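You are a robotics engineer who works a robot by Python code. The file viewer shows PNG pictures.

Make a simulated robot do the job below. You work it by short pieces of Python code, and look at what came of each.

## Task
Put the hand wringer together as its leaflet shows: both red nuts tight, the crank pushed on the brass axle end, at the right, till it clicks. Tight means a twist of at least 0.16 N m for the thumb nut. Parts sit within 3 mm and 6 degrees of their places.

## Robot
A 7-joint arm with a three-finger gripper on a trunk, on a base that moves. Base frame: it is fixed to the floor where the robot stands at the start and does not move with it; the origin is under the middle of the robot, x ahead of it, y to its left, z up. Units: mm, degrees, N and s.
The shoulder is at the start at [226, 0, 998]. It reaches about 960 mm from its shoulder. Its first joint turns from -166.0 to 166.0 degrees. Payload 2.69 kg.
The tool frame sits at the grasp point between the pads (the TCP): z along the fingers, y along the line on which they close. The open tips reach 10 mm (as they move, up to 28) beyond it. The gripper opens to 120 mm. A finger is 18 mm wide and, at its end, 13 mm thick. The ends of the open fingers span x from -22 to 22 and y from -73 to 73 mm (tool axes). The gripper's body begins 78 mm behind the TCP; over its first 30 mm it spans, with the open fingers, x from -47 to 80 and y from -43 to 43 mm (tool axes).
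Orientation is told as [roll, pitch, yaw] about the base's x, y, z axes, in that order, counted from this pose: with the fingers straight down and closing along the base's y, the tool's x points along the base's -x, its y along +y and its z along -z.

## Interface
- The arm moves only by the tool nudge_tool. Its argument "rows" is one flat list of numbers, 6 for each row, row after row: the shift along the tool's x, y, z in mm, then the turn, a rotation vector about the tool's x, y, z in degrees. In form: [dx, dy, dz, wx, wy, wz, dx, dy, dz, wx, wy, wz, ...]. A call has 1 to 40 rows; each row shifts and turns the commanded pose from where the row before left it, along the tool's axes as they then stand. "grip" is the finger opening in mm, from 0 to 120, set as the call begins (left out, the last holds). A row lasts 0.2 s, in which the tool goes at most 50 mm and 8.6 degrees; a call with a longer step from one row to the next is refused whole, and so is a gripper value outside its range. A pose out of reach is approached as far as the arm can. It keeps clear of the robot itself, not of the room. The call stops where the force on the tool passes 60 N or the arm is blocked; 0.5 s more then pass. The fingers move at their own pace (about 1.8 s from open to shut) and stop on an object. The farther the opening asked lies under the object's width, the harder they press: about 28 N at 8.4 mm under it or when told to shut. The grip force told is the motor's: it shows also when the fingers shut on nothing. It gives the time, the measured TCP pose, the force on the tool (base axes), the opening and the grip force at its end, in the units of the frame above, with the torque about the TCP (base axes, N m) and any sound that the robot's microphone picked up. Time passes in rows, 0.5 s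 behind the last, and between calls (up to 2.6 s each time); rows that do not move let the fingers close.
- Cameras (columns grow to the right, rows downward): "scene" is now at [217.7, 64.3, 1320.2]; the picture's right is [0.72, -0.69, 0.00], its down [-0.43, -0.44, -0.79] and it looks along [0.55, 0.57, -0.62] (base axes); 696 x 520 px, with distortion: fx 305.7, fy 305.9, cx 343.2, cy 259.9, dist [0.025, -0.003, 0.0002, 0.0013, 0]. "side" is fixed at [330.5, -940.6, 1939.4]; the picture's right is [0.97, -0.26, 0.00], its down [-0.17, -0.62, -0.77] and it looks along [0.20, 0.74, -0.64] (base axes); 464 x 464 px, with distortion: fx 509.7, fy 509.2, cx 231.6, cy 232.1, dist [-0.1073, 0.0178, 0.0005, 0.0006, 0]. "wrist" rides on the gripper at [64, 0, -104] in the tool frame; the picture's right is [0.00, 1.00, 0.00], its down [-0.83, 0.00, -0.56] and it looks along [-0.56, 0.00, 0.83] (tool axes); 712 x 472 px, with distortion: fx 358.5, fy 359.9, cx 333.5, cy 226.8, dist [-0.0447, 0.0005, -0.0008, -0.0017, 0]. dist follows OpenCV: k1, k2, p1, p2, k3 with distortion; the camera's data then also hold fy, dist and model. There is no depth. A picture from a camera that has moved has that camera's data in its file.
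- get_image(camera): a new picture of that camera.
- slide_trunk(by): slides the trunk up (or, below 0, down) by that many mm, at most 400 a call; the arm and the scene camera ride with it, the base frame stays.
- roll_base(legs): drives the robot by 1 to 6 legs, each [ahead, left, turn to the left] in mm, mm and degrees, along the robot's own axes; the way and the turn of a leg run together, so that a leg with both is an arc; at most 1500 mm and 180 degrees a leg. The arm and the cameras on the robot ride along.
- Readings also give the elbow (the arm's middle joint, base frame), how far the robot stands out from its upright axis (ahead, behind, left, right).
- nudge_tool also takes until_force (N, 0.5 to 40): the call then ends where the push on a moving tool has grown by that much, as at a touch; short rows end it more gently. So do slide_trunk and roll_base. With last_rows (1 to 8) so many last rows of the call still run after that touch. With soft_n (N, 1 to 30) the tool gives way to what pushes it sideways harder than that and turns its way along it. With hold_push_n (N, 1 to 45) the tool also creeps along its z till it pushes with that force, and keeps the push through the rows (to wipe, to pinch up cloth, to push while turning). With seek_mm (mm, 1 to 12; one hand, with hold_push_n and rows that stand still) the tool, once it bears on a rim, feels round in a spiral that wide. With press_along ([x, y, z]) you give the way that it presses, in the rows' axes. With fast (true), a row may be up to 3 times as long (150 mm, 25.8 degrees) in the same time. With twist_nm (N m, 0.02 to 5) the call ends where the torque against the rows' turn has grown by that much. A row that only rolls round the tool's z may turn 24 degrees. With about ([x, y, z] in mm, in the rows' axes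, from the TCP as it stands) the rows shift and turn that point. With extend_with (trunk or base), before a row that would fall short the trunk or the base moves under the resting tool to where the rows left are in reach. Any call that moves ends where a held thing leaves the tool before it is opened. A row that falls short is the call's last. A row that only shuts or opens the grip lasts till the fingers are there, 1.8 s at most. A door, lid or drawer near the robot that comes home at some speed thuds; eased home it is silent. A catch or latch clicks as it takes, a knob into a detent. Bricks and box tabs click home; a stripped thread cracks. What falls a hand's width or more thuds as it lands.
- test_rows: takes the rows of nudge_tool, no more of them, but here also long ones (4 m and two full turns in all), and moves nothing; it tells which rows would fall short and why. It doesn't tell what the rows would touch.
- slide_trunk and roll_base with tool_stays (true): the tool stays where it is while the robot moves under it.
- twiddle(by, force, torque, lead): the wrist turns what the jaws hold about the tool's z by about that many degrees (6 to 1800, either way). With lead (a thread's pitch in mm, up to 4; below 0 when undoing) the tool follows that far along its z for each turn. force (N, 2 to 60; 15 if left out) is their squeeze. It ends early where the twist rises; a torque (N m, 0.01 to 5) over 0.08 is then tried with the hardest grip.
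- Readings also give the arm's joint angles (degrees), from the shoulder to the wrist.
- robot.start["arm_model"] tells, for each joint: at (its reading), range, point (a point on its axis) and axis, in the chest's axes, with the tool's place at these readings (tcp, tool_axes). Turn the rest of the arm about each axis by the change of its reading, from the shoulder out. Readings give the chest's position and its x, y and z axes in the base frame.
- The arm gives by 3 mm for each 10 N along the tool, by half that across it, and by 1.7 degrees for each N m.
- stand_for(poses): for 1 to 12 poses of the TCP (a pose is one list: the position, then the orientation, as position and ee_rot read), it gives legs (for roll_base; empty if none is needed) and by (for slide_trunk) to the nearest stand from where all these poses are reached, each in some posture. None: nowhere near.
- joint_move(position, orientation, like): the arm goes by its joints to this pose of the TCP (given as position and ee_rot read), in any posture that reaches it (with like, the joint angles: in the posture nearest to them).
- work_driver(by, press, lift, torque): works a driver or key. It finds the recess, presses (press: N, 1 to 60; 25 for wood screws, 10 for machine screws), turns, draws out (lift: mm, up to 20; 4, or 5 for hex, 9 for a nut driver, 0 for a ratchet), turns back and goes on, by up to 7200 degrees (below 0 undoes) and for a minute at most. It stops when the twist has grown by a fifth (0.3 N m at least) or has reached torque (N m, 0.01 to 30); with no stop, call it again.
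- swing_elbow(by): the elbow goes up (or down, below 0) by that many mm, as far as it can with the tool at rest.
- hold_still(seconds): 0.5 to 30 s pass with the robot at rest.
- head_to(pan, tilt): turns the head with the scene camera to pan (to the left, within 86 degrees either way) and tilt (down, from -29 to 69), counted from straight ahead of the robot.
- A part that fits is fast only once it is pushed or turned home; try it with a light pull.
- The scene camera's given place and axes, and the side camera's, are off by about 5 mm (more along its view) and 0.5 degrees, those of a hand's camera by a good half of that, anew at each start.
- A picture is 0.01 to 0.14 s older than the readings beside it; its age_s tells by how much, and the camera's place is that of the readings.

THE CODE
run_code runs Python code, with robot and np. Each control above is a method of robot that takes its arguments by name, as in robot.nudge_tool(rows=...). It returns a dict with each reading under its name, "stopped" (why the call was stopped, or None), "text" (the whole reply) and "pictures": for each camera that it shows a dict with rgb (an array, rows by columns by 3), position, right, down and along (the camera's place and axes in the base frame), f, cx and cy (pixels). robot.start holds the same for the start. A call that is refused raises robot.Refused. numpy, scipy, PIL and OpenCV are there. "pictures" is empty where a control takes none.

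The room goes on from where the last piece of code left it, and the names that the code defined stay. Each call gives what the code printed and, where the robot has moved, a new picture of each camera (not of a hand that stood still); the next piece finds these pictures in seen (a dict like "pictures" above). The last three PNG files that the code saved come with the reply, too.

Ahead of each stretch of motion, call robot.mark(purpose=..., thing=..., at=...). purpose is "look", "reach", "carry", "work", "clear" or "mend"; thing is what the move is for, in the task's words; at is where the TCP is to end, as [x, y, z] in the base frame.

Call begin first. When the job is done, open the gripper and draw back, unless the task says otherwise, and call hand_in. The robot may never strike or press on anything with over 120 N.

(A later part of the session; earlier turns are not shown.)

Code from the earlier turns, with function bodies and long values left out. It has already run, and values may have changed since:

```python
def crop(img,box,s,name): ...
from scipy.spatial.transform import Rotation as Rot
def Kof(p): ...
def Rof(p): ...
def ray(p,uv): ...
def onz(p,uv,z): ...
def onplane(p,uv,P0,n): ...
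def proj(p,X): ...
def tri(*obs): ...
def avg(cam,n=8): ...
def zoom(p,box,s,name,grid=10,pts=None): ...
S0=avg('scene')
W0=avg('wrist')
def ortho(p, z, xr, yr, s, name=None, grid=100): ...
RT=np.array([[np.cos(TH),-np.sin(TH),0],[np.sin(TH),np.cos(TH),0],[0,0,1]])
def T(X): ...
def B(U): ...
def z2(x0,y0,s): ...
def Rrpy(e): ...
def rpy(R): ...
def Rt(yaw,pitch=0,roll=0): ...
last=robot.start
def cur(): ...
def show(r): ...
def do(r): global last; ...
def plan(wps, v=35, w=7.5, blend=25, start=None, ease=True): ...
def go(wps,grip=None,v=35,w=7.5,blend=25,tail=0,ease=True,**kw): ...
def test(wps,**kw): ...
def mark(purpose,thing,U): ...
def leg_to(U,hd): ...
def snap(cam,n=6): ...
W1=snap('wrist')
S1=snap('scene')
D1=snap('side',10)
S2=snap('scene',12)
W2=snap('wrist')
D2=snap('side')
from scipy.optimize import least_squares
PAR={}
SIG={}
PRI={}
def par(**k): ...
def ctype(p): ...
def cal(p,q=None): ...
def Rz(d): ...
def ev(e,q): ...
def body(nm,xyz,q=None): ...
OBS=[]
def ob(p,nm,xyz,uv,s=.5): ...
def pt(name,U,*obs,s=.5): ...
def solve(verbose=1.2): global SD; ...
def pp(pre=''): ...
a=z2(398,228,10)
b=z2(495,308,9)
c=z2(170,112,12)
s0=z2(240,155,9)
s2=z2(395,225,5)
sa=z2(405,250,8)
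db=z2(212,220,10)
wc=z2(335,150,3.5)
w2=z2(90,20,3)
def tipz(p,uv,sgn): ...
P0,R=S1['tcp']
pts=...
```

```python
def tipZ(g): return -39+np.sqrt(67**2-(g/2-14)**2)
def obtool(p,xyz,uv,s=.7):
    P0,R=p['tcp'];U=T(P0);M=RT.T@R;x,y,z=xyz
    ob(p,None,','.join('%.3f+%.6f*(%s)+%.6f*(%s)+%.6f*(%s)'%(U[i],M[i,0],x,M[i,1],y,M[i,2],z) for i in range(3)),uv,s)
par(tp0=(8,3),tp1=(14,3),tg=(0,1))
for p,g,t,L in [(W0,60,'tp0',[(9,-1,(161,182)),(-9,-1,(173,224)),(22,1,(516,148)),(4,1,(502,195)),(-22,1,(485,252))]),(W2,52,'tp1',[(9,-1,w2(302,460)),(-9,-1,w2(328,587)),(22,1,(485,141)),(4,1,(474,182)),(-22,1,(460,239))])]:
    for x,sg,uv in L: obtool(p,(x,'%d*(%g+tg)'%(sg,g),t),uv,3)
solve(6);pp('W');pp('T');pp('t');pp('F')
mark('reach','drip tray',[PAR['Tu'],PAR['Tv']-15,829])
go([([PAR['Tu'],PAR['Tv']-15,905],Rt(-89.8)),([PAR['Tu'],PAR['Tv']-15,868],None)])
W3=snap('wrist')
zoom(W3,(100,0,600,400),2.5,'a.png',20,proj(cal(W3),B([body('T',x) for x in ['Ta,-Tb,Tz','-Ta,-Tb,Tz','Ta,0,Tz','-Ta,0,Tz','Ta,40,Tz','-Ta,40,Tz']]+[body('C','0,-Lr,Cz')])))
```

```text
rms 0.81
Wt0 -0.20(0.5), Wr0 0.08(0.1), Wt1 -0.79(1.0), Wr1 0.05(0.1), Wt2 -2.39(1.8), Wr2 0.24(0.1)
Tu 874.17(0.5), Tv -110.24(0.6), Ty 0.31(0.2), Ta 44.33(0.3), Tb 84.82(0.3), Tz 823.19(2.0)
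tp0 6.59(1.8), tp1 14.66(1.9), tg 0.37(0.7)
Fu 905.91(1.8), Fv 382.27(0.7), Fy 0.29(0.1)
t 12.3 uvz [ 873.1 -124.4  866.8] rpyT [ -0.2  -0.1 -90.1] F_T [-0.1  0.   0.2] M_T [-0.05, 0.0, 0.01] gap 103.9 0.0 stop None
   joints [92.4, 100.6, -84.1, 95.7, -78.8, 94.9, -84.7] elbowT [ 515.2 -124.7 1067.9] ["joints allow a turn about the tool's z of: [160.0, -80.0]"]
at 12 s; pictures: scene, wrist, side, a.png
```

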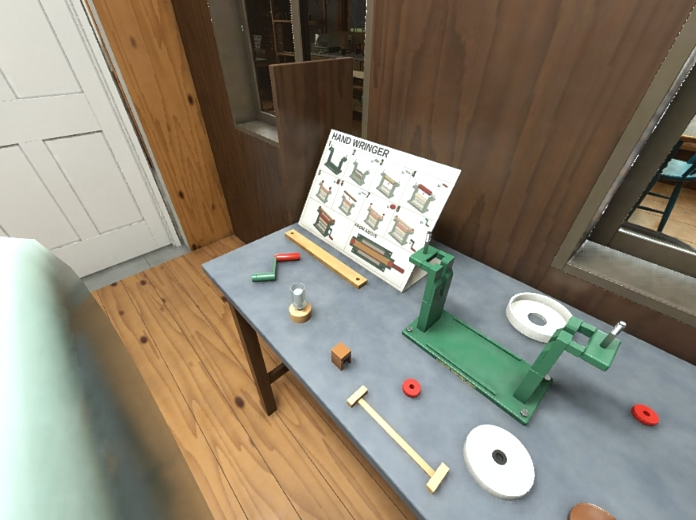

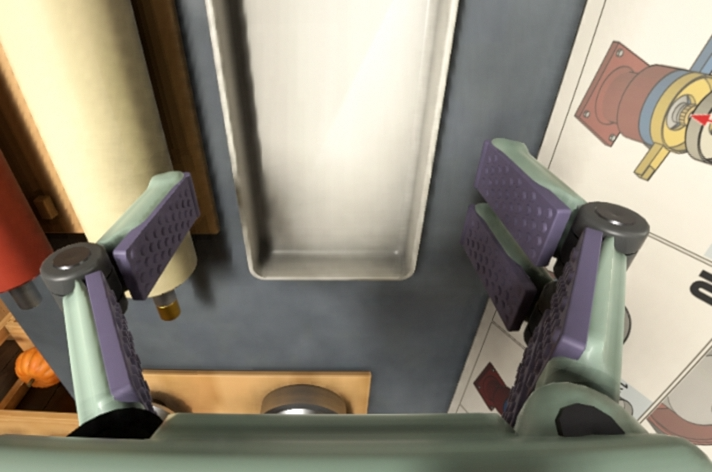

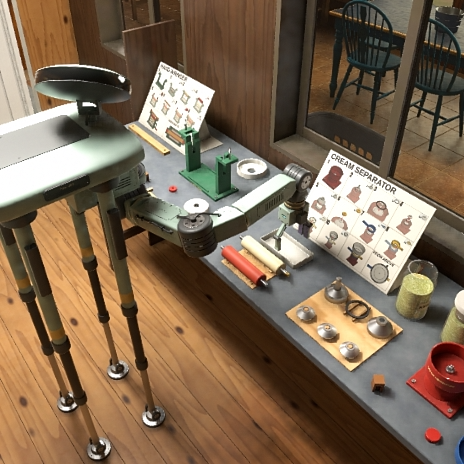

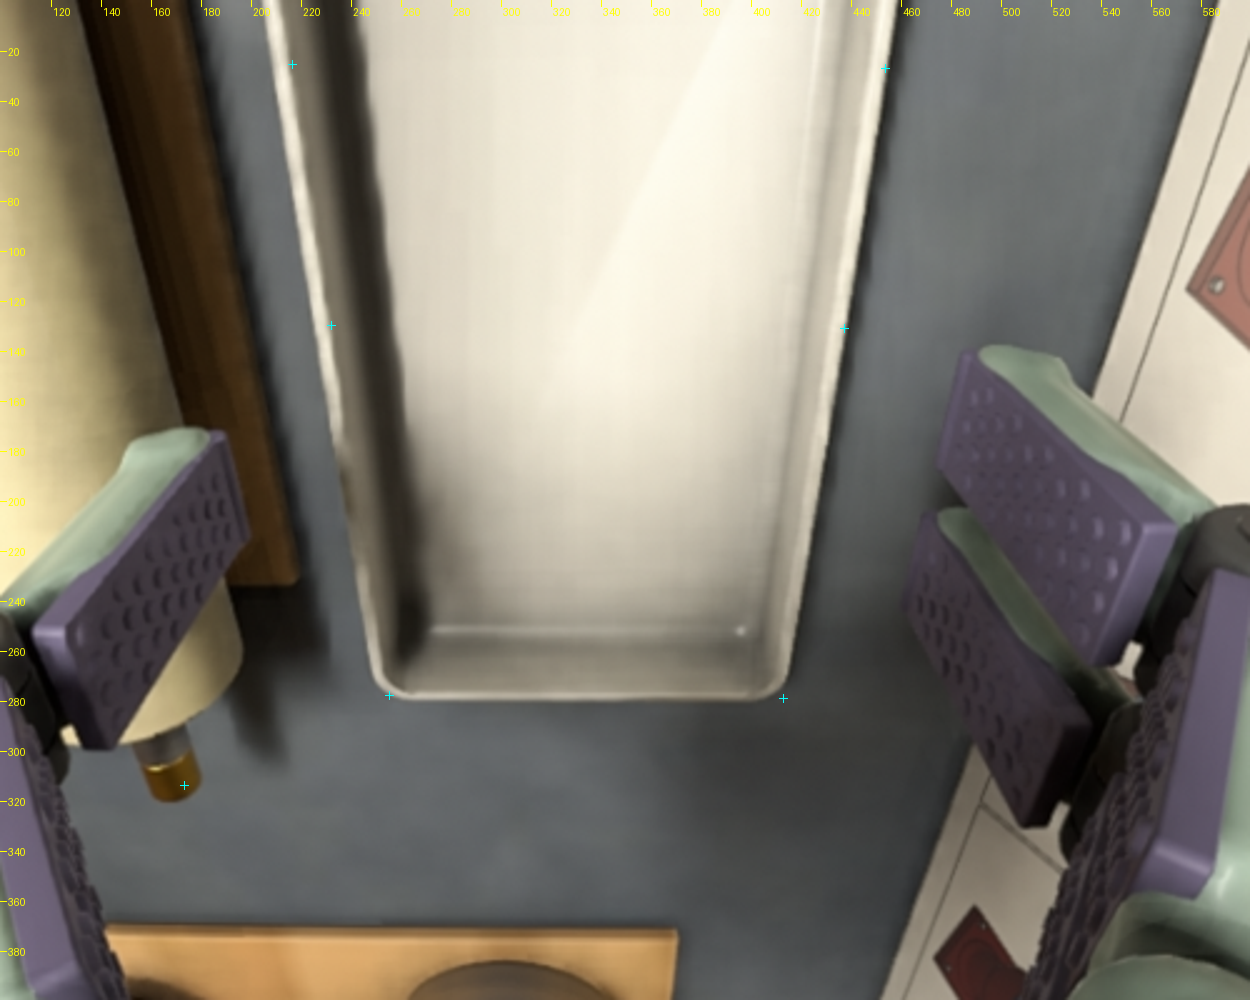

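```python
NL=[0]
def obline(p,nm,expr,t0,uv,s=.7):
    k='l%d'%NL[0];NL[0]+=1;par(**{k:(t0,60)});ob(p,nm,expr.replace('#',k),uv,s)
w3=z2(100,0,2.5)
ob(W3,'T','-Ta,-Tb,Tz',w3(378,695),.8);ob(W3,'T','Ta,-Tb,Tz',w3(783,696),.8)
obline(W3,'T','-Ta,#,Tz',40,w3(281,65));obline(W3,'T','Ta,#,Tz',40,w3(881,65))
ob(W3,'C','0,-Lr,Cz',w3(172,781),.8)
pt('bBR',[800,-179,803],(W3,w3(299,584)),(W2,w2(692,696)),s=.8)
pt('sepL',[890,-280,806],(W3,w3(678,930)),(W2,(409,339)),(W0,(334,374)),s=1)
solve(2.5);pp('W');pp('S');pp('T');pp('F');pp('z');pp('C');pp('R');pp('L');pp('b');pp('sep')
```

```text
rms 0.86
  off W None 548.133+-0.922538*(9)+0.385905*(-1*(60+tg))+0.000674*(tp0),-169.021+0.385906*(9)+0.922537*(-1*(60+tg))+0.001610*(tp0),1000.300+0.000000*(9)+0.001745*(-1*(60+tg))+-0.999998*(tp0) [161. 182.] [-2.9 -4.3]
  off W None 548.133+-0.922538*(-9)+0.385905*(-1*(60+tg))+0.000674*(tp0),-169.021+0.385906*(-9)+0.922537*(-1*(60+tg))+0.001610*(tp0),1000.300+0.000000*(-9)+0.001745*(-1*(60+tg))+-0.999998*(tp0) [173. 224.] [-2.1 -1.9]
  off W None 548.133+-0.922538*(22)+0.385905*(1*(60+tg))+0.000674*(tp0),-169.021+0.385906*(22)+0.922537*(1*(60+tg))+0.001610*(tp0),1000.300+0.000000*(22)+0.001745*(1*(60+tg))+-0.999998*(tp0) [516. 148.] [ 1.7 -3.5]
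  off W None 829.690+0.052335*(22)+0.998628*(1*(52+tg))+-0.002017*(tp1),-30.007+0.998616*(22)+-0.052345*(1*(52+tg))+-0.005137*(tp1),974.200+-0.005236*(22)+-0.001745*(1*(52+tg))+-0.999985*(tp1) [485. 141.] [-3.6 -1.9]
  off W None 829.690+0.052335*(4)+0.998628*(1*(52+tg))+-0.002017*(tp1),-30.007+0.998616*(4)+-0.052345*(1*(52+tg))+-0.005137*(tp1),974.200+-0.005236*(4)+-0.001745*(1*(52+tg))+-0.999985*(tp1) [474. 182.] [-3.6  4.3]
  off W None 829.690+0.052335*(-22)+0.998628*(1*(52+tg))+-0.002017*(tp1),-30.007+0.998616*(-22)+-0.052345*(1*(52+tg))+-0.005137*(tp1),974.200+-0.005236*(-22)+-0.001745*(1*(52+tg))+-0.999985*(tp1) [460. 239.] [-3.3  4.3]
Wt0 0.46(0.5), Wr0 -0.02(0.1), Wt1 -0.25(1.0), Wr1 0.17(0.1), Wt2 -0.56(1.7), Wr2 0.30(0.1)
St0 6.79(1.7), Sr0 0.24(0.1), St1 2.13(2.1), Sr1 -0.01(0.1), St2 -0.16(1.7), Sr2 0.18(0.1)
Tu 873.36(0.4), Tv -110.59(0.5), Ty 0.29(0.2), Ta 44.57(0.3), Tb 84.38(0.3), Tz 822.78(1.9)
Fu 907.38(1.8), Fv 382.20(0.7), Fy 0.29(0.1)
z1 812.93(2.4), z2 972.49(2.2), z3 1019.49(2.2), zs 892.56(2.4)
Cu 778.81(0.4), Cv -98.72(0.6), Cy -0.12(0.2), Cz 828.05(1.8)
Ru 697.29(0.5), Rv -99.18(0.6), Ry 0.16(0.2)
Lb 88.67(0.4), La 113.29(0.4), Lr 120.40(0.7)
bFRu 671.31(1.5), bFRv -179.26(0.6), bFRz 802.20(2.8), bBRu 809.69(1.0), bBRv -175.97(2.3), bBRz 807.56(3.5)
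sepLu 905.49(0.8), sepLv -315.11(1.7), sepLz 801.08(2.3)
at 12 s; pictures: none, as the robot has not moved
```

```python
go([([873.4,-125.6,829.5],Rt(-89.7))],v=20)
do(robot.nudge_tool(rows=[0]*6,grip=84))
W4=snap('wrist')
```

```text
t 13.2 uvz [ 872.7 -125.9  831.3] rpyT [  0.2   0.3 -89.4] F_T [-0.6  0.2 -0.6] M_T [0.0, -0.02, 0.02] gap 103.9 0.0 stop None
   joints [93.0, 97.8, -86.9, 97.1, -81.6, 92.0, -85.0] elbowT [ 513.9 -126.6 1044.9] ["joints allow a turn about the tool's z of: [230.0, -80.0]"]
t 14.3 uvz [ 872.9 -125.8  831.4] rpyT [  0.2   0.3 -89.4] F_T [1.4 0.1 0.4] M_T [-0.04, 0.05, 0.01] gap 90.2 16.3 stop None
   joints [93.0, 97.8, -86.8, 97.1, -81.6, 92.0, -85.0] elbowT [ 513.9 -126.6 1044.9] ['mean force: [0.09, 0.38, 0.0]', "joints allow a turn about the tool's z of: [230.0, -80.0]"]
at 14 s; pictures: scene, wrist, side
```

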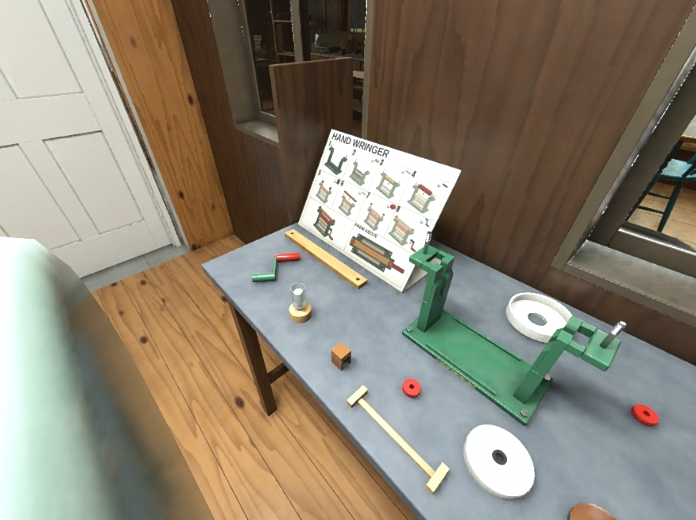

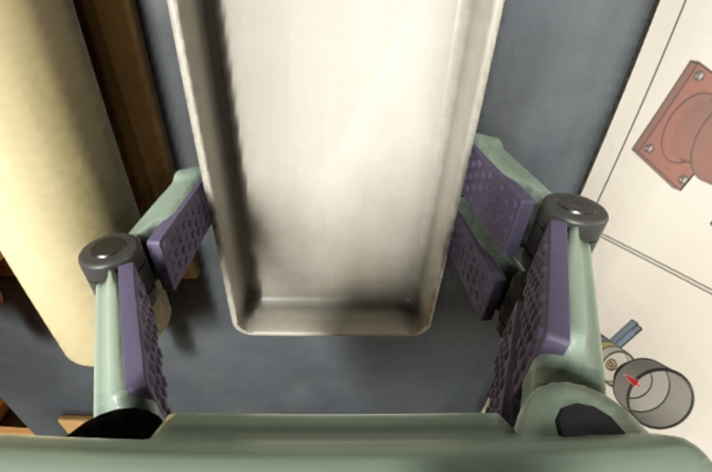

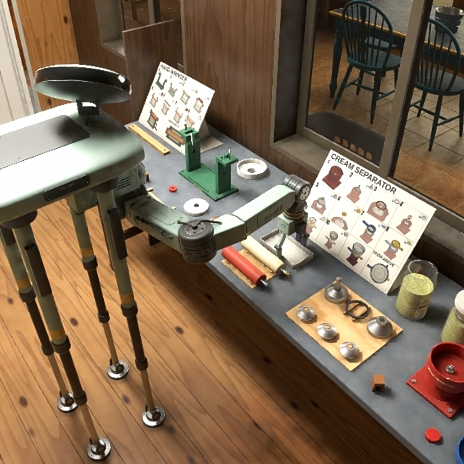

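```python
mark('carry','drip tray',[907.4,367,843])
go([([873,-125.8,895],None),([895,70,1080],Rt(-89.7)),([907.4,367,1080],None),([907.4,367,1012],None)],blend=40)
W5=snap('wrist');S3=snap('scene')
```

```text
t 19.1 uvz [ 909.8  368.6 1009. ] rpyT [ -0.1  -0.2 -90. ] F_T [-0.3  0.2 -1.7] M_T [-0.04, 0.01, -0.01] gap 90.2 17.0 stop None
   joints [41.1, 116.9, -73.1, 101.8, -59.9, 99.7, -21.7] elbowT [ 753.    52.5 1170.5] ["joints allow a turn about the tool's z of: [190.0, -150.0]"]
at 19 s; pictures: scene, wrist, side
```

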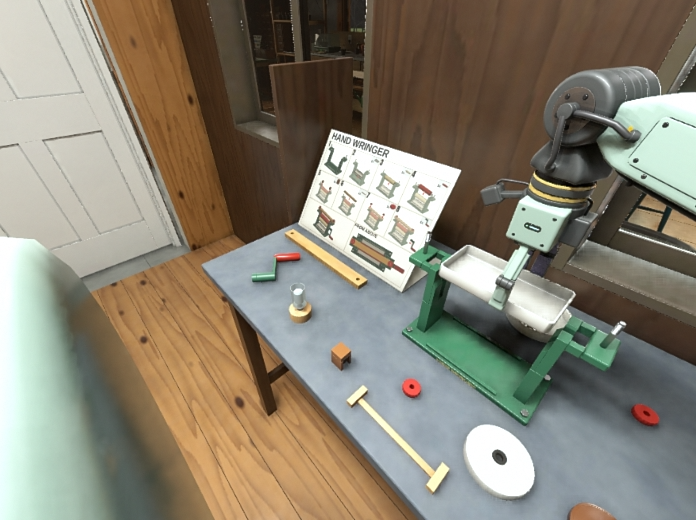

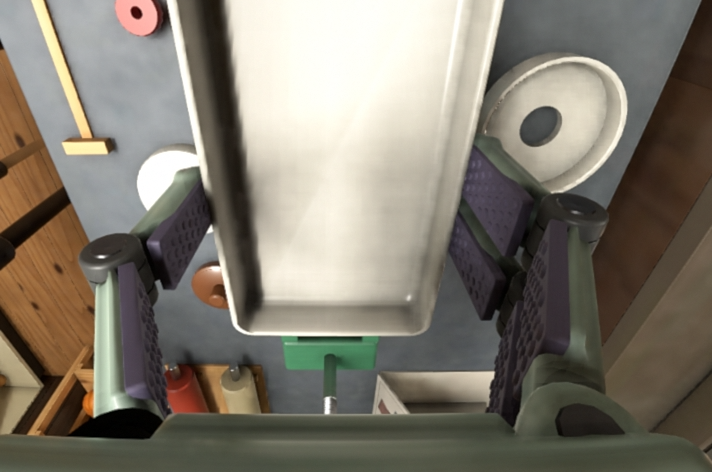

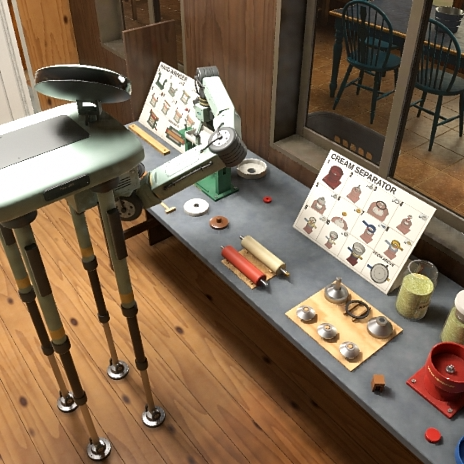

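```python
r=robot.get_image(camera='wrist');print(r['text'])
for p in (W3,W4,W5):
    P0,R=p['tcp'];print(R.T@(p['position']-P0),np.round(Rof(p)@R,4).tolist())
zoom(W5,(220,290,450,420),5,'a.png',10,proj(cal(W5),B([body('F',x) for x in ['0,-Bs,z2','A1,-Bf,z2','-A1,-Bf,z2','Aw,-Bw,z2','-Aw,-Bw,z2','0,-Bs,z3']])))
zoom(S3,(400,220,640,400),5,'b.png',10)
zoom(W5,(40,0,240,200),4,'c.png',10,proj(cal(W5),B([body(None,'nAu,nAv,nAz')])))
```

```text
taken
[  63.6    0.8 -105.6] [[0.0067, 1.0, 0.0003], [-0.8309, 0.0057, -0.5563], [-0.5563, 0.0035, 0.831]]
[  64.     2.1 -102.7] [[0.0046, 1.0, 0.0005], [-0.8322, 0.0041, -0.5545], [-0.5545, 0.0021, 0.8322]]
[  62.5    0.4 -104.4] [[0.0064, 1.0, 0.0003], [-0.8306, 0.0054, -0.5568], [-0.5568, 0.0033, 0.8306]]
at 19 s; pictures: a.png, b.png, c.png
```

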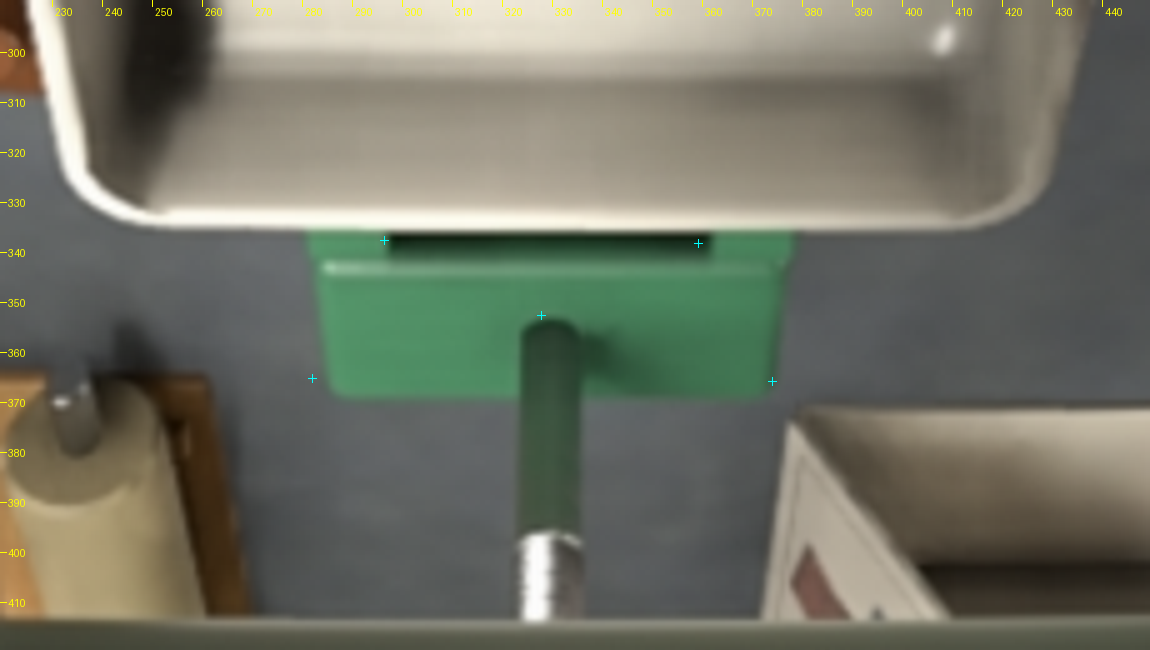

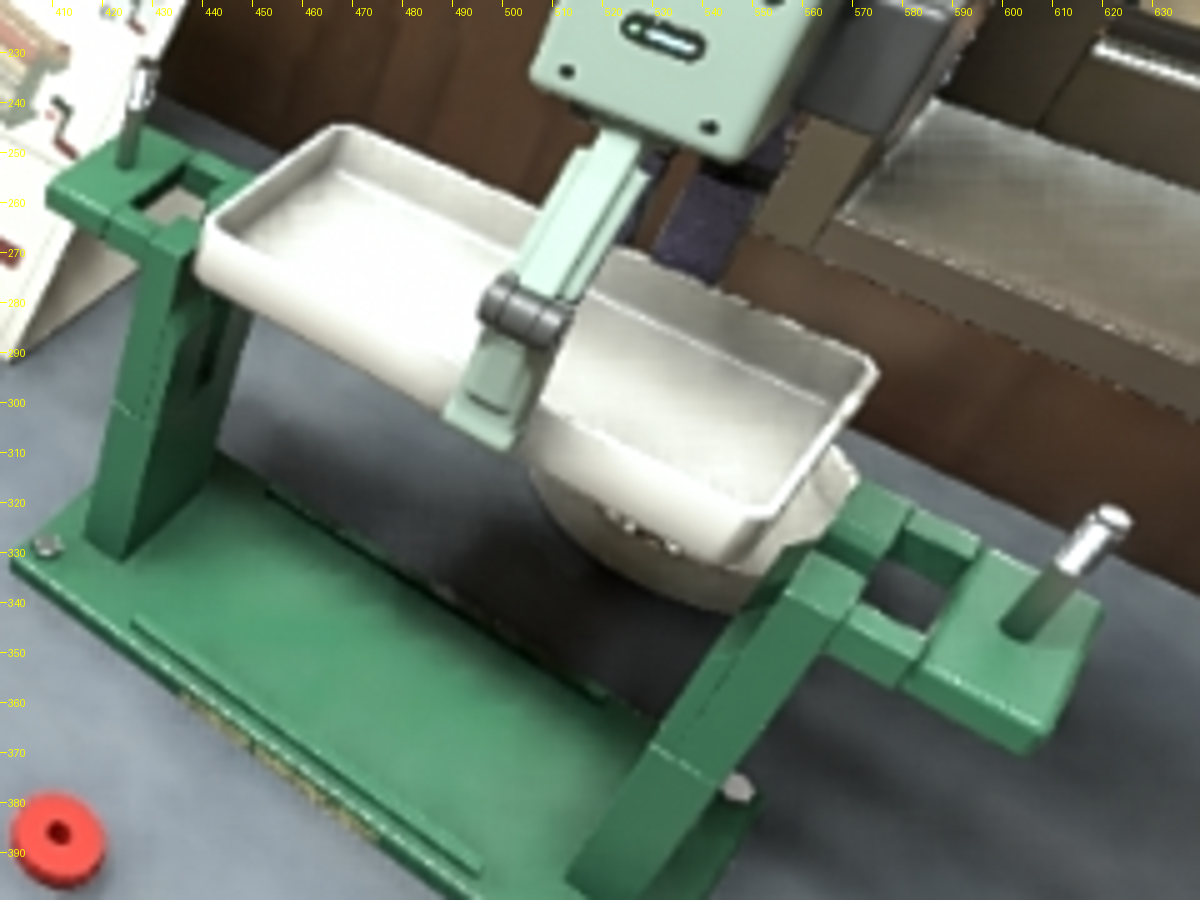

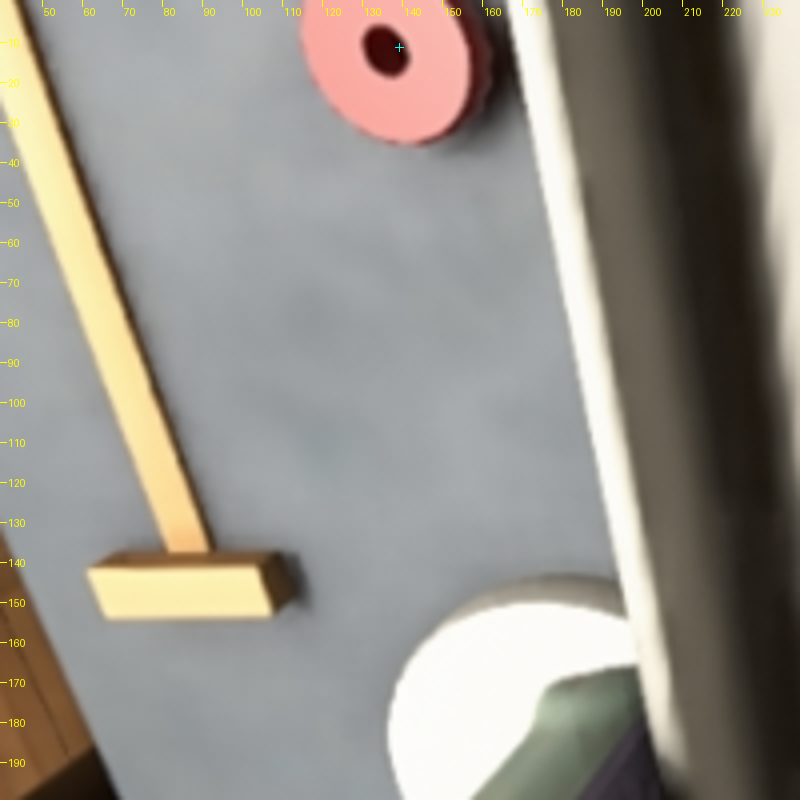

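```python
for p in (S0,S1,S2,S3): print(p['position'],np.round(p['along'],4).tolist(),np.round(p['right'],4).tolist())
for p in (W0,W1,W2,W3,W4,W5):
    P0,R=p['tcp'];print(T(p['position']),R.T@(p['position']-P0),np.round(Rot.from_matrix((Rof(p)@R).T@(Rof(W3)@W3['tcp'][1])).as_rotvec(degrees=True),2).tolist())
print(last['chest position'],last['chest axes'],last['trunk travel left (down, up)'])
w5=z2(220,290,5)
ob(W5,'F','0,-Bs,z2',w5(551,333),1);ob(W5,'F','-Aw,-Bw,z2',w5(389,263),1.2);ob(W5,'F','Aw,-Bw,z2',w5(712,264),1.2);ob(W5,'F','-A1,-Bf,z2',w5(328,399),1.2);ob(W5,'F','A1,-Bf,z2',w5(774,400),1.2)
ob(W5,None,'nAu,nAv,nAz',z2(40,0,4)(386,51),1)
ob(W5,'C','0,La,Cz',w5(74,400),1.5)
solve(7);pp('W');pp('S');pp('F');pp('z');pp('n');pp('C');pp('B')
```

```text
[ 217.7   64.3 1320.2] [0.5463, 0.5685, -0.6151] [0.721, -0.6929, 0.0]
[ 217.7   64.5 1320.1] [0.5463, 0.5684, -0.6152] [0.721, -0.6929, 0.0001]
[ 328.2  456.  1318.8] [0.271, 0.7403, -0.6152] [0.9391, -0.3438, -0.0001]
[ 328.1  456.1 1318.8] [0.271, 0.7403, -0.6152] [0.9391, -0.3437, 0.0]
[ 490.5 -144.8 1103.3] [  62.5    0.3 -103. ] [0.09, -0.08, 0.18]
[ 834.4   33.8 1077.5] [  63.7    0.8 -103.4] [-0.01, 0.02, 0.21]
[ 834.2   34.1 1077.3] [  63.7    1.  -103.4] [0.03, 0.03, 0.26]
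[874.4 -60.6 972.3] [  63.6    0.8 -105.6] [0.0, 0.0, 0.0]
[874.  -62.3 934.4] [  64.     2.1 -102.7] [0.01, 0.13, 0.12]
[ 910.4  431.5 1113.2] [  62.5    0.4 -104.4] [-0.0, -0.03, 0.02]
[269.2, 361.1, 996.7] [[0.9153, 0.4028, -0.0001], [-0.4028, 0.9153, -0.0001], [0.0001, 0.0001, 1.0]] [-574.0, 40.0]
rms 0.88
Wt0 0.19(0.5), Wr0 -0.03(0.1), Wt1 -0.43(1.0), Wr1 0.13(0.1), Wt2 0.91(1.6), Wr2 0.18(0.1)
St0 8.45(1.4), Sr0 0.39(0.1), St1 -0.56(1.9), Sr1 0.08(0.1), St2 -1.13(1.2), Sr2 0.03(0.1)
Fu 908.03(0.5), Fv 381.64(0.5), Fy 0.28(0.1)
z1 813.19(1.9), z2 973.49(1.8), z3 1020.44(1.8), zs 893.00(1.9)
nAu 764.83(0.7), nAv 417.04(0.8), nAz 813.95(2.0), nBu 1009.35(3.7), nBv 137.72(2.1), nBz 809.50(3.1)
Cu 779.03(0.4), Cv -99.21(0.5), Cy -0.19(0.2), Cz 827.47(1.8)
Bi 89.74(0.4), Bt 95.43(0.3), Bo 108.49(0.3), Bw 126.26(0.4), Bs 140.37(0.4), Bsc 115.13(0.5), Br 69.95(0.5), Bf 153.86(0.4)
at 19 s; pictures: none, as the robot has not moved
```

```python
OFFS=[]
def addoff(p,P0,R): OFFS.append(np.r_[R.T@(p['position']-P0),Rot.from_matrix(Rof(p)@R).as_quat(canonical=True)])
for p in (W0,W1,W2,W3,W4,W5): addoff(p,*p['tcp'])
def tcp_of(p):
    O=np.array(OFFS);M=Rot.from_quat(O[:,3:]).mean().as_matrix();R=Rof(p).T@M
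    return p['position']-R@O[:,:3].mean(0),R
CUR=[tcp_of(W5)]
def cur(): return CUR[0]
def do(r):
    global last; last=r
    p=robot.get_image(camera='wrist')['pictures']['wrist'];addoff(p,np.array(r['position']),Rrpy(r['ee_rot']));CUR[0]=tcp_of(p)
    P0,R=CUR[0]
    print('t',r['t'],'uvz',T(P0),'rpyT',np.round(rpy(RT.T@R),2).tolist(),'F_T',T(r['force']),'M_T',np.round(T(r['wrist_torque']),2).tolist(),'gap',r['finger_gap'],r['finger_force'],'stop',r['stopped'])
    print('   joints',r['joint angles'],'elbowT',T(r['elbow']),[l for l in r['text'].split('\n') if l.split(':')[0] not in ('t','position','ee_rot','force','wrist_torque','finger_gap','finger_force','joint angles','elbow','trunk travel left (down, up)','robot x, y, heading','stands out','chest position','chest axes','head pan, tilt')])
    return r
W5['tcp']=cur();print(T(cur()[0]),rpy(RT.T@cur()[1]))
g=W5['rgb'].astype(float).mean(2)
for y in (5,100): print(y,g[y,160:200].astype(int).tolist(),g[y,475:510].astype(int).tolist())
s3=z2(400,220,5)
def fitpose(obs,x0):
    # obs: (pic, model point or (point, direction), uv); x0: u,v,z,rx,ry,rz in bench axes
    nl=sum(isinstance(o[1],tuple) for o in obs)
    def res(x):
        R=Rot.from_rotvec(x[3:6],degrees=True).as_matrix();k=6;out=[]
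        for p,m,uv in obs:
            if isinstance(m,tuple): m=np.array(m[0])+x[k]*np.array(m[1]);k+=1
            out+=list(proj(cal(p),B(x[:3]+R@np.array(m,float)))[0]-uv)
        return np.r_[out,(x[3:6]-x0[3:6])/1.5]
    s=least_squares(res,np.r_[x0,np.zeros(nl)]);print('res',s.fun[:-3].round(1));return s.x[:6]
Ta,Tb=PAR['Ta'],PAR['Tb']
x=fitpose([(W5,[-Ta,-Tb,0],w5(76,219)),(W5,[Ta,-Tb,0],w5(1036,221)),(W5,([-Ta,20,0],[0,1,0]),(172.5,5)),(W5,([Ta,20,0],[0,1,0]),(497,5)),
 (S3,[-Ta,Tb,0],s3(199,222)),(S3,[Ta,Tb,0],s3(343,121)),(S3,[Ta,-Tb,0],s3(880,368)),(S3,[-Ta,-Tb,0],s3(762,523))],np.array([909,383,1001,0,0,0.]))
print(x, x[:3]-T(cur()[0]))
```

```text
[ 909.5  367.7 1009.7] [ -0.1  -0.2 -89.9]
5 [47, 38, 40, 49, 56, 58, 66, 137, 234, 248, 248, 248, 247, 242, 232, 223, 205, 152, 107, 93, 92, 93, 93, 93, 94, 93, 93, 92, 90, 87, 85, 83, 80, 77, 72, 65, 60, 54, 50, 47] [184, 186, 188, 188, 191, 193, 195, 197, 199, 201, 203, 205, 204, 204, 203, 203, 207, 215, 226, 235, 242, 246, 246, 239, 233, 229, 219, 176, 114, 82, 82, 83, 83, 83, 83]
100 [167, 166, 165, 164, 164, 163, 163, 163, 163, 161, 160, 161, 161, 161, 161, 161, 160, 159, 159, 158, 159, 159, 158, 158, 154, 166, 221, 248, 249, 250, 248, 243, 224, 192, 151, 115, 96, 92, 93, 94] [218, 229, 224, 209, 201, 202, 202, 153, 87, 71, 77, 78, 81, 82, 85, 87, 89, 91, 92, 93, 94, 98, 104, 109, 111, 104, 99, 113, 120, 119, 119, 123, 128, 132, 136]
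res [ 0.2 -0.4 -0.5 -0.3 -0.5  0.1  0.7  0.1  0.7  1.5  0.3  1.1  0.1 -1.1  0.3 -0.6]
[ 910.4  382.3 1000.7   -1.4    0.8   -0.4] [ 0.9 14.6 -9. ]
at 19 s; pictures: none, as the robot has not moved
```

```python
go([([907.2,367,985],Rt(-89.4)),([907.2,367,870],None)],v=25,blend=10)
W6=snap('wrist');S4=snap('scene')
zoom(S4,(395,200,696,440),4,'a.png',20)
```

```text
t 21.2 uvz [909.1 366.9 868.4] rpyT [0.32, 0.01, -89.44] F_T [-0.3 -0.5 -2.2] M_T [-0.04, 0.05, 0.02] gap 90.2 16.8 stop None
   joints [42.0, 107.7, -84.8, 113.4, -72.0, 87.5, -17.6] elbowT [ 769.6   33.5 1108.5] ["joints allow a turn about the tool's z of: [190.0, -150.0]"]
at 21 s; pictures: scene, wrist, side, a.png
```

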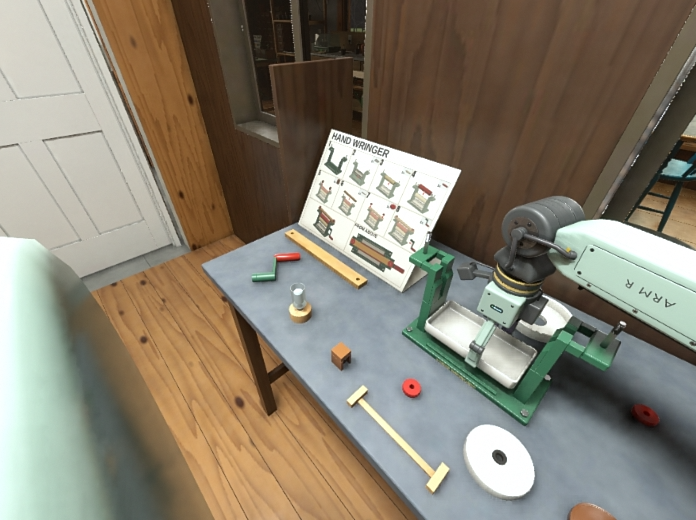

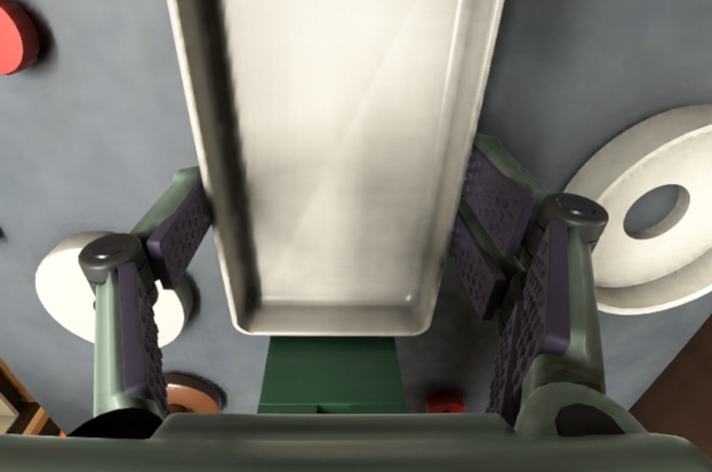

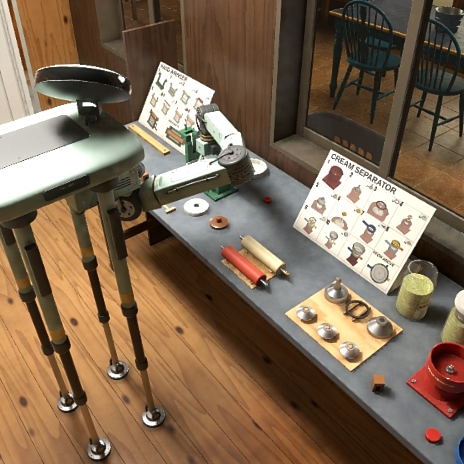

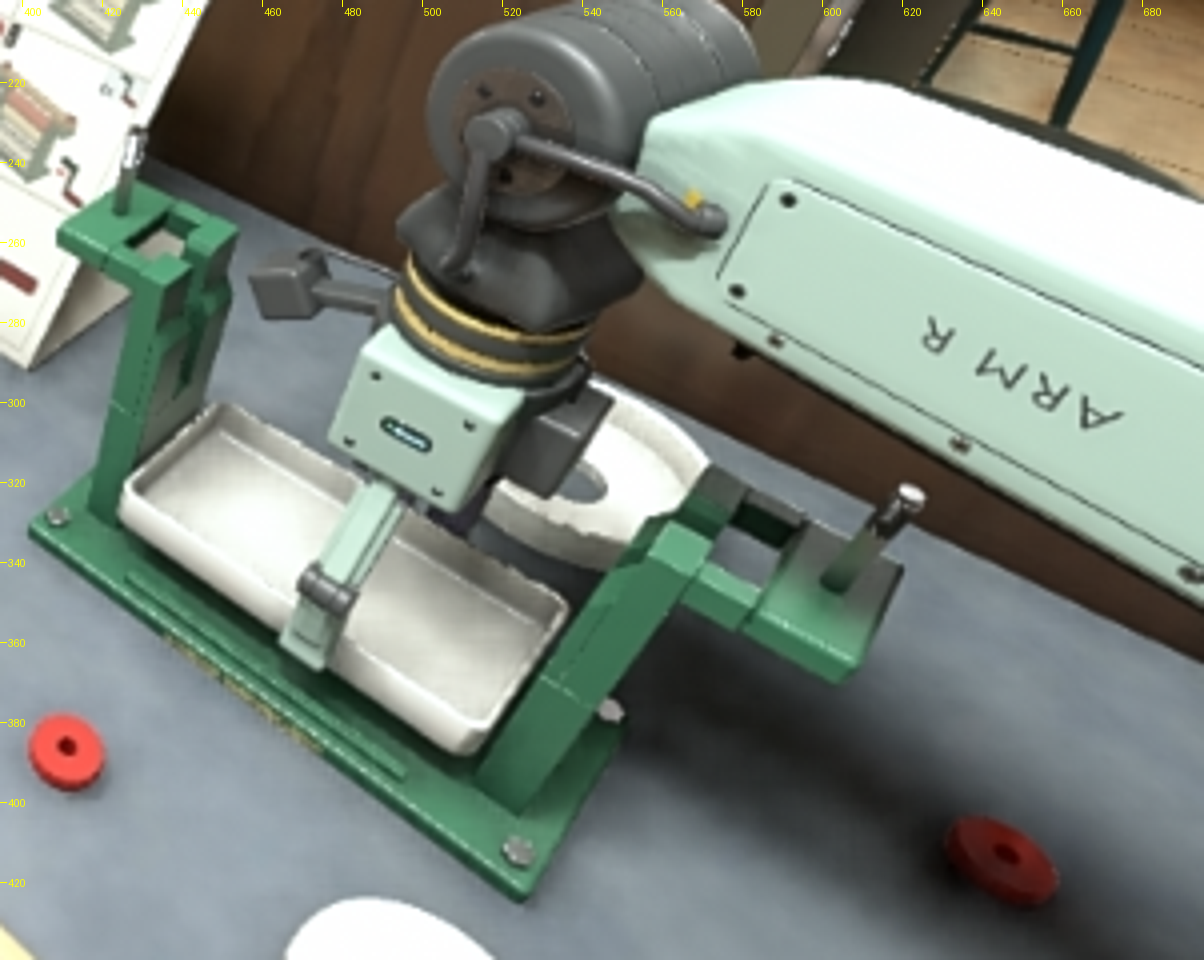

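```python
def edges(p,y,x0,x1,ch=None,n=3):
    im=p['rgb'][y-n//2:y+n//2+1,x0:x1].astype(float).mean(0)
    g=im.mean(1) if ch is None else im@np.array(ch,float)
    d=np.diff(g);out=[]
    for i in range(1,len(d)-1):
        if abs(d[i])>=abs(d[i-1]) and abs(d[i])>abs(d[i+1]) and abs(d[i])>0.3*np.abs(d).max():
            den=d[i-1]-2*d[i]+d[i+1];out.append((round(x0+i+.5+(.5*(d[i-1]-d[i+1])/den if den else 0),1),int(d[i])))
    return out
for y in (345,370,398): print(y,edges(W6,y,245,420,(-1,0,0)))
print(edges(W6,409,300,370,(0,1,0)))
print('tray',edges(W6,5,160,185),edges(W6,5,490,510),edges(W6,310,220,245),edges(W6,310,420,445))
print(proj(cal(W6),B([body('F',x) for x in ['-A1,-Bi,860','A1,-Bi,860','-A1,-Bi,zs','A1,-Bi,zs','-Asl,-Bi,zs','Asl,-Bi,zs']])))
zoom(W6,(220,290,450,420),5,'a.png',10)
```

```text
345 [(np.float64(268.6), 51), (np.float64(395.3), -22)]
370 [(np.float64(264.3), 40)]
398 [(np.float64(259.5), 49)]
[(np.float64(316.4), -25), (np.float64(348.6), -7)]
tray [(np.float64(167.3), 46), (np.float64(176.8), -56)] [(np.float64(502.8), -63)] [(np.float64(229.3), 56), (np.float64(235.0), -53)] [(np.float64(433.5), -34)]
[[264.4 338.8]
 [389.4 339.5]
 [251.7 405.5]
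 [399.8 406. ]
 [309.1 406.1]
 [342.7 406.2]]
at 21 s; pictures: a.png
```

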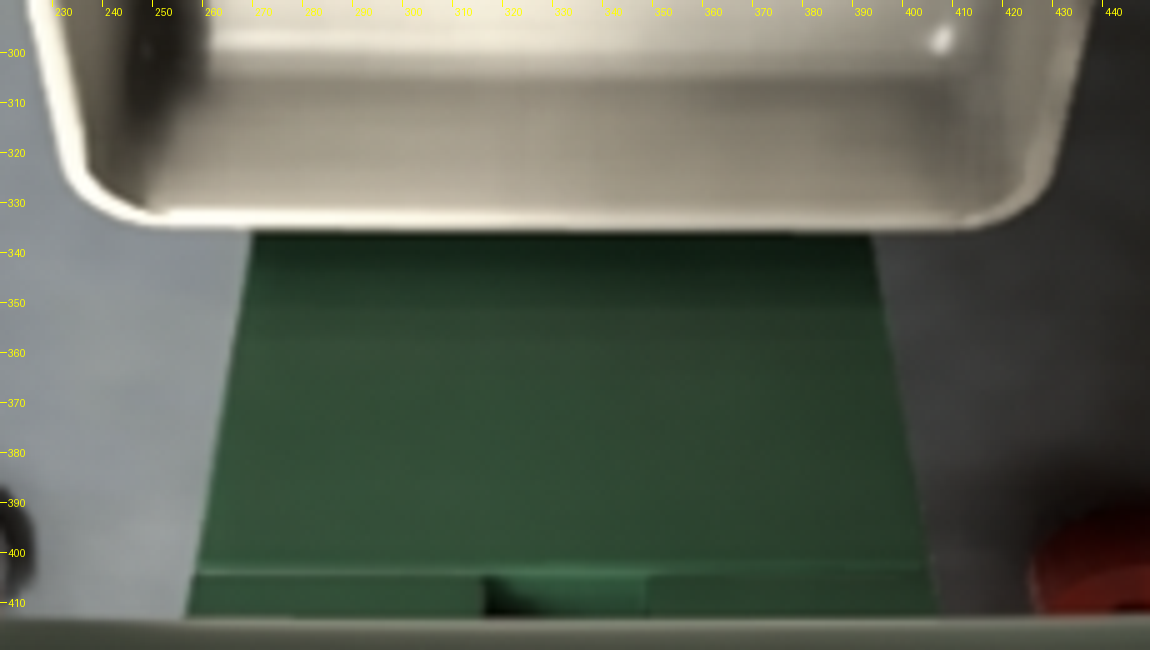

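```python
def H(p,R): M=np.eye(4);M[:3,:3]=R;M[:3,3]=p;return M
def dev(A,Bm): return np.r_[T(Bm[:3,3]-A[:3,3]),T(Rot.from_matrix(Bm[:3,:3]@A[:3,:3].T).as_rotvec(degrees=True))]
Ms=[H(*W0['tcp']),H(*W2['tcp']),H(*W3['tcp']),H(*W4['tcp']),H(*W5['tcp'])]
Tg=[H(B([830,-30,975]),Rt(-93)),H(B([874.17,-125.24,868]),Rt(-89.8)),H(B([873.4,-125.6,829.5]),Rt(-89.7)),H(B([907.4,367,1012]),Rt(-89.7)),H(B([907.2,367,870]),Rt(-89.4))]
Dk=[np.eye(4)]
for M,t in zip(Ms,Tg): Dk.append(Dk[-1]@np.linalg.inv(M)@t)
reads=[(0,H(*W0['tcp'])),(1,H(*W1['tcp'])),(1,H(*W2['tcp'])),(2,H(*W3['tcp'])),(3,H(*W4['tcp'])),(4,H(B([909.8,368.6,1009.]),Rt(-90,-.2,-.1))),(5,H(np.array(last['position']),Rrpy(last['ee_rot'])))]
cams=[(0,W0),(1,W1),(1,W2),(2,W3),(3,W4),(4,W5),(5,W6)]
def C0(x): return H(Ms[0][:3,3]+x[:3],Rot.from_rotvec(x[3:],degrees=True).as_matrix()@Ms[0][:3,:3])
def res(x): return np.array([dev(C0(x)@Dk[k],M) for k,M in reads]+[dev(C0(x)@Dk[k],H(*tcp_of(p))) for k,p in cams])
s=least_squares(lambda x:(res(x)/[1,1,1,.15,.15,.15]).ravel(),np.zeros(6))
with np.printoptions(precision=2): print(s.x);print(res(s.x))
```

```text
[-0.98  0.77  0.01 -0.27 -0.01 -0.11]
[[ 0.61 -1.09 -0.01  0.26 -0.1   0.11]
 [ 0.5  -0.73  0.48 -0.04 -0.08  0.01]
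 [ 0.08 -0.44  0.28 -0.04  0.02  0.11]
 [-0.82  0.43 -0.87 -0.14  0.22 -0.19]
 [-1.49  0.15  1.03  0.17  0.02  0.11]
 [ 0.04  1.3  -0.57 -0.04  0.12 -0.19]
 [ 0.29  0.48 -0.35 -0.07 -0.2  -0.08]
 [ 1.09 -2.37 -0.48  0.15 -0.15  0.06]
 [ 0.2  -0.25  0.33 -0.04 -0.1  -0.06]
 [-0.18  0.09  0.12 -0.02  0.03 -0.01]
 [-0.89  0.7   1.17 -0.15  0.2  -0.05]
 [-0.44  1.14 -0.01  0.28  0.02  0.13]
 [-0.42  0.47  0.33 -0.08  0.1  -0.07]
 [ 1.43  0.1  -1.44 -0.07 -0.22 -0.11]]
at 21 s; pictures: none, as the robot has not moved
```

```python
def blendH(A,Bm,g):
    dR=Rot.from_matrix(Bm[:3,:3]@A[:3,:3].T).as_rotvec()
    return H(A[:3,3]+g*(Bm[:3,3]-A[:3,3]),Rot.from_rotvec(g*dR).as_matrix()@A[:3,:3])
ST={'cmd':C0(s.x)@Dk[5],'n':5}
def cur(): return ST['cmd'][:3,3].copy(),ST['cmd'][:3,:3].copy()
def do(r,rows=None):
    global last; last=r
    p=robot.get_image(camera='wrist')['pictures']['wrist'];M1=H(np.array(r['position']),Rrpy(r['ee_rot']));addoff(p,M1[:3,3],M1[:3,:3])
    M=blendH(M1,H(*tcp_of(p)),.5);F=np.array(r['force'])
    if rows is None or r['stopped']:
        ST['cmd']=M.copy();ST['n']=1;ST['est']=M
    else:
        C=ST['cmd']
        for x in np.reshape(rows,(-1,6)): C=C@H(x[:3],Rot.from_rotvec(x[3:],degrees=True).as_matrix())
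        if np.linalg.norm(F)<6 and np.abs(rows).max()>0: ST['n']=min(ST['n']+1,5);C=blendH(C,M,1/ST['n'])
        ST['cmd']=C;ST['est']=blendH(C,M,.55 if np.linalg.norm(F)<6 else 1)
    E=ST['est']
    print('t',r['t'],'uvz',T(E[:3,3]),'rpyT',np.round(rpy(RT.T@E[:3,:3]),2).tolist(),'read-cmd',dev(ST['cmd'],M)[:3],'F_T',T(r['force']),'M_T',np.round(T(r['wrist_torque']),2).tolist(),'gap',r['finger_gap'],r['finger_force'],'stop',r['stopped'])
    print('   joints',r['joint angles'],'elbowT',T(r['elbow']),[l for l in r['text'].split('\n') if l.split(':')[0] not in ('t','position','ee_rot','force','wrist_torque','finger_gap','finger_force','joint angles','elbow','trunk travel left (down, up)','robot x, y, heading','stands out','chest position','chest axes','head pan, tilt')])
    return r
def nudge(rows,**kw):
    rows=[float(x) for x in rows]
    plain=not any(k in kw for k in('soft_n','hold_push_n','about','extend_with'))
    return do(robot.nudge_tool(rows=rows,**kw),rows if plain else None)
def go(wps,grip=None,v=35,w=7.5,blend=25,tail=0,ease=True,**kw):
    rows=plan([(B(p),R) for p,R in wps],v,w,blend,ease=ease)+[0.]*6*tail
    if grip is not None: kw['grip']=grip
    return nudge(rows,**kw)
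def here(): return T(cur()[0])
def setpose(p,E):
    O=np.array(OFFS);M=Rot.from_quat(O[:,3:]).mean().as_matrix()
    p['position']=E[:3,3]+E[:3,:3]@O[:,:3].mean(0);p['right'],p['down'],p['along']=M@E[:3,:3].T;p['tcp']=(E[:3,3].copy(),E[:3,:3].copy())
def snap(cam,n=6):
    p=avg(cam,n);E=ST['est'];p['tcp']=(E[:3,3].copy(),E[:3,:3].copy());p['gap']=last['finger_gap']
    if cam=='wrist': setpose(p,E)
    return p
# better poses for the wrist pictures so far
rd={1:2,2:3,3:4,4:5,5:6}
for k,p in cams[2:]:
    setpose(p,blendH(C0(s.x)@Dk[k],blendH(reads[rd[k]][1],H(*tcp_of(p)),.5),.55))
print(here(),T(W6['tcp'][0]))
h=here()
go([(h+[0.2,0,-34],None)],v=5,ease=False,until_force=5)
```

```text
[907.7 366.8 869.9] [908.1 366.9 869.4]
t 23.2 uvz [907.3 366.3 842.7] rpyT [0.24, 0.03, -89.44] read-cmd [0. 0. 0.] F_T [ 0.5 -0.6 -1.1] M_T [-0.02, -0.01, -0.01] gap 90.2 16.7 stop stopped in row 7: the force on the tool changed by as much as was asked; the commanded pose now lies on the row's line, as far along as the tool got
   joints [41.8, 106.0, -87.6, 114.7, -74.7, 85.4, -16.9] elbowT [ 773.8   29.4 1094.5] ["joints allow a turn about the tool's z of: [190.0, -150.0]", "stopped in row 7: the force on the tool changed by as much as was asked; the commanded pose now lies on the row's line, as far along as the tool got"]
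at 23 s; pictures: scene, wrist, side
```

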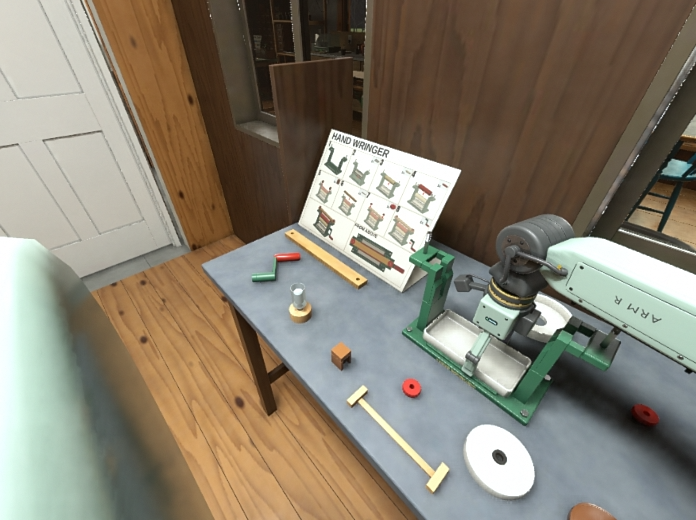

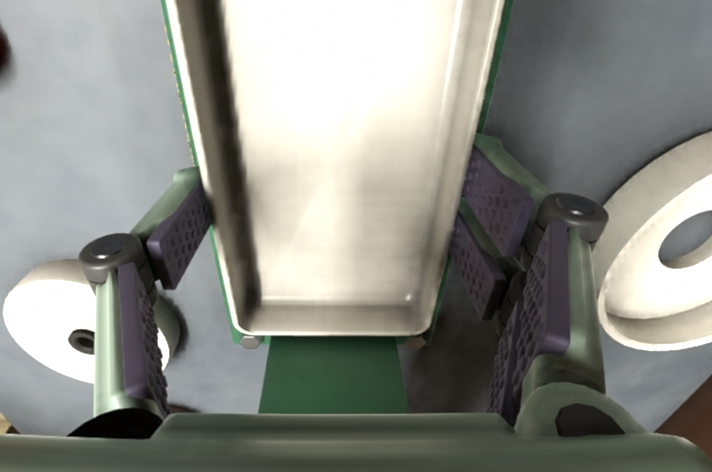

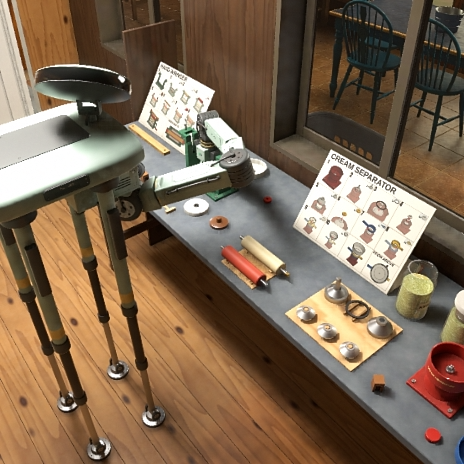

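```python
W7=snap('wrist')
h=here();mark('clear','drip tray',[h[0],h[1],1055])
nudge([0]*6,grip=102)
go([([h[0],h[1],1055],None)])
W8=snap('wrist');S5=snap('scene')
zoom(W8,(200,0,470,400),3,'a.png',20,proj(cal(W8),B([body('F',x) for x in ['0,-Bs,z2','A1,-Bf,z2','-A1,-Bf,z2','Aw,-Bw,z2','-Aw,-Bw,z2','0,-Bs,z3','A1,-Bt,z2','-A1,-Bt,z2','Asl,-Bt,z2','-Asl,-Bt,z2','Asl,-Bi,zs','-Asl,-Bi,zs','As,-Bsc,z1+2','-As,-Bsc,z1+2']])))
zoom(S5,(395,225,635,430),5,'b.png',20)
```

```text
t 23.7 uvz [907.5 366.3 842.7] rpyT [0.23, 0.02, -89.44] read-cmd [0.3 0.1 0.1] F_T [ 0.1 -0.1  0. ] M_T [-0.04, 0.02, 0.0] gap 102.0 0.1 stop None
   joints [41.8, 106.0, -87.7, 114.7, -74.7, 85.4, -16.9] elbowT [ 773.8   29.4 1094.5] ['mean force: [-0.03, 0.11, -0.4]', "joints allow a turn about the tool's z of: [190.0, -150.0]"]
t 25.9 uvz [ 908.2  366.7 1054.7] rpyT [0.22, 0.0, -89.4] read-cmd [ 0.5  0.3 -0.2] F_T [ 0.2 -0.1  0.4] M_T [-0.01, -0.04, -0.01] gap 101.6 0.1 stop None
   joints [39.4, 117.1, -67.7, 96.9, -59.3, 106.2, -22.1] elbowT [ 758.9   60.3 1170.5] ["joints allow a turn about the tool's z of: [190.0, -150.0]"]
at 26 s; pictures: scene, wrist, side, a.png, b.png
```

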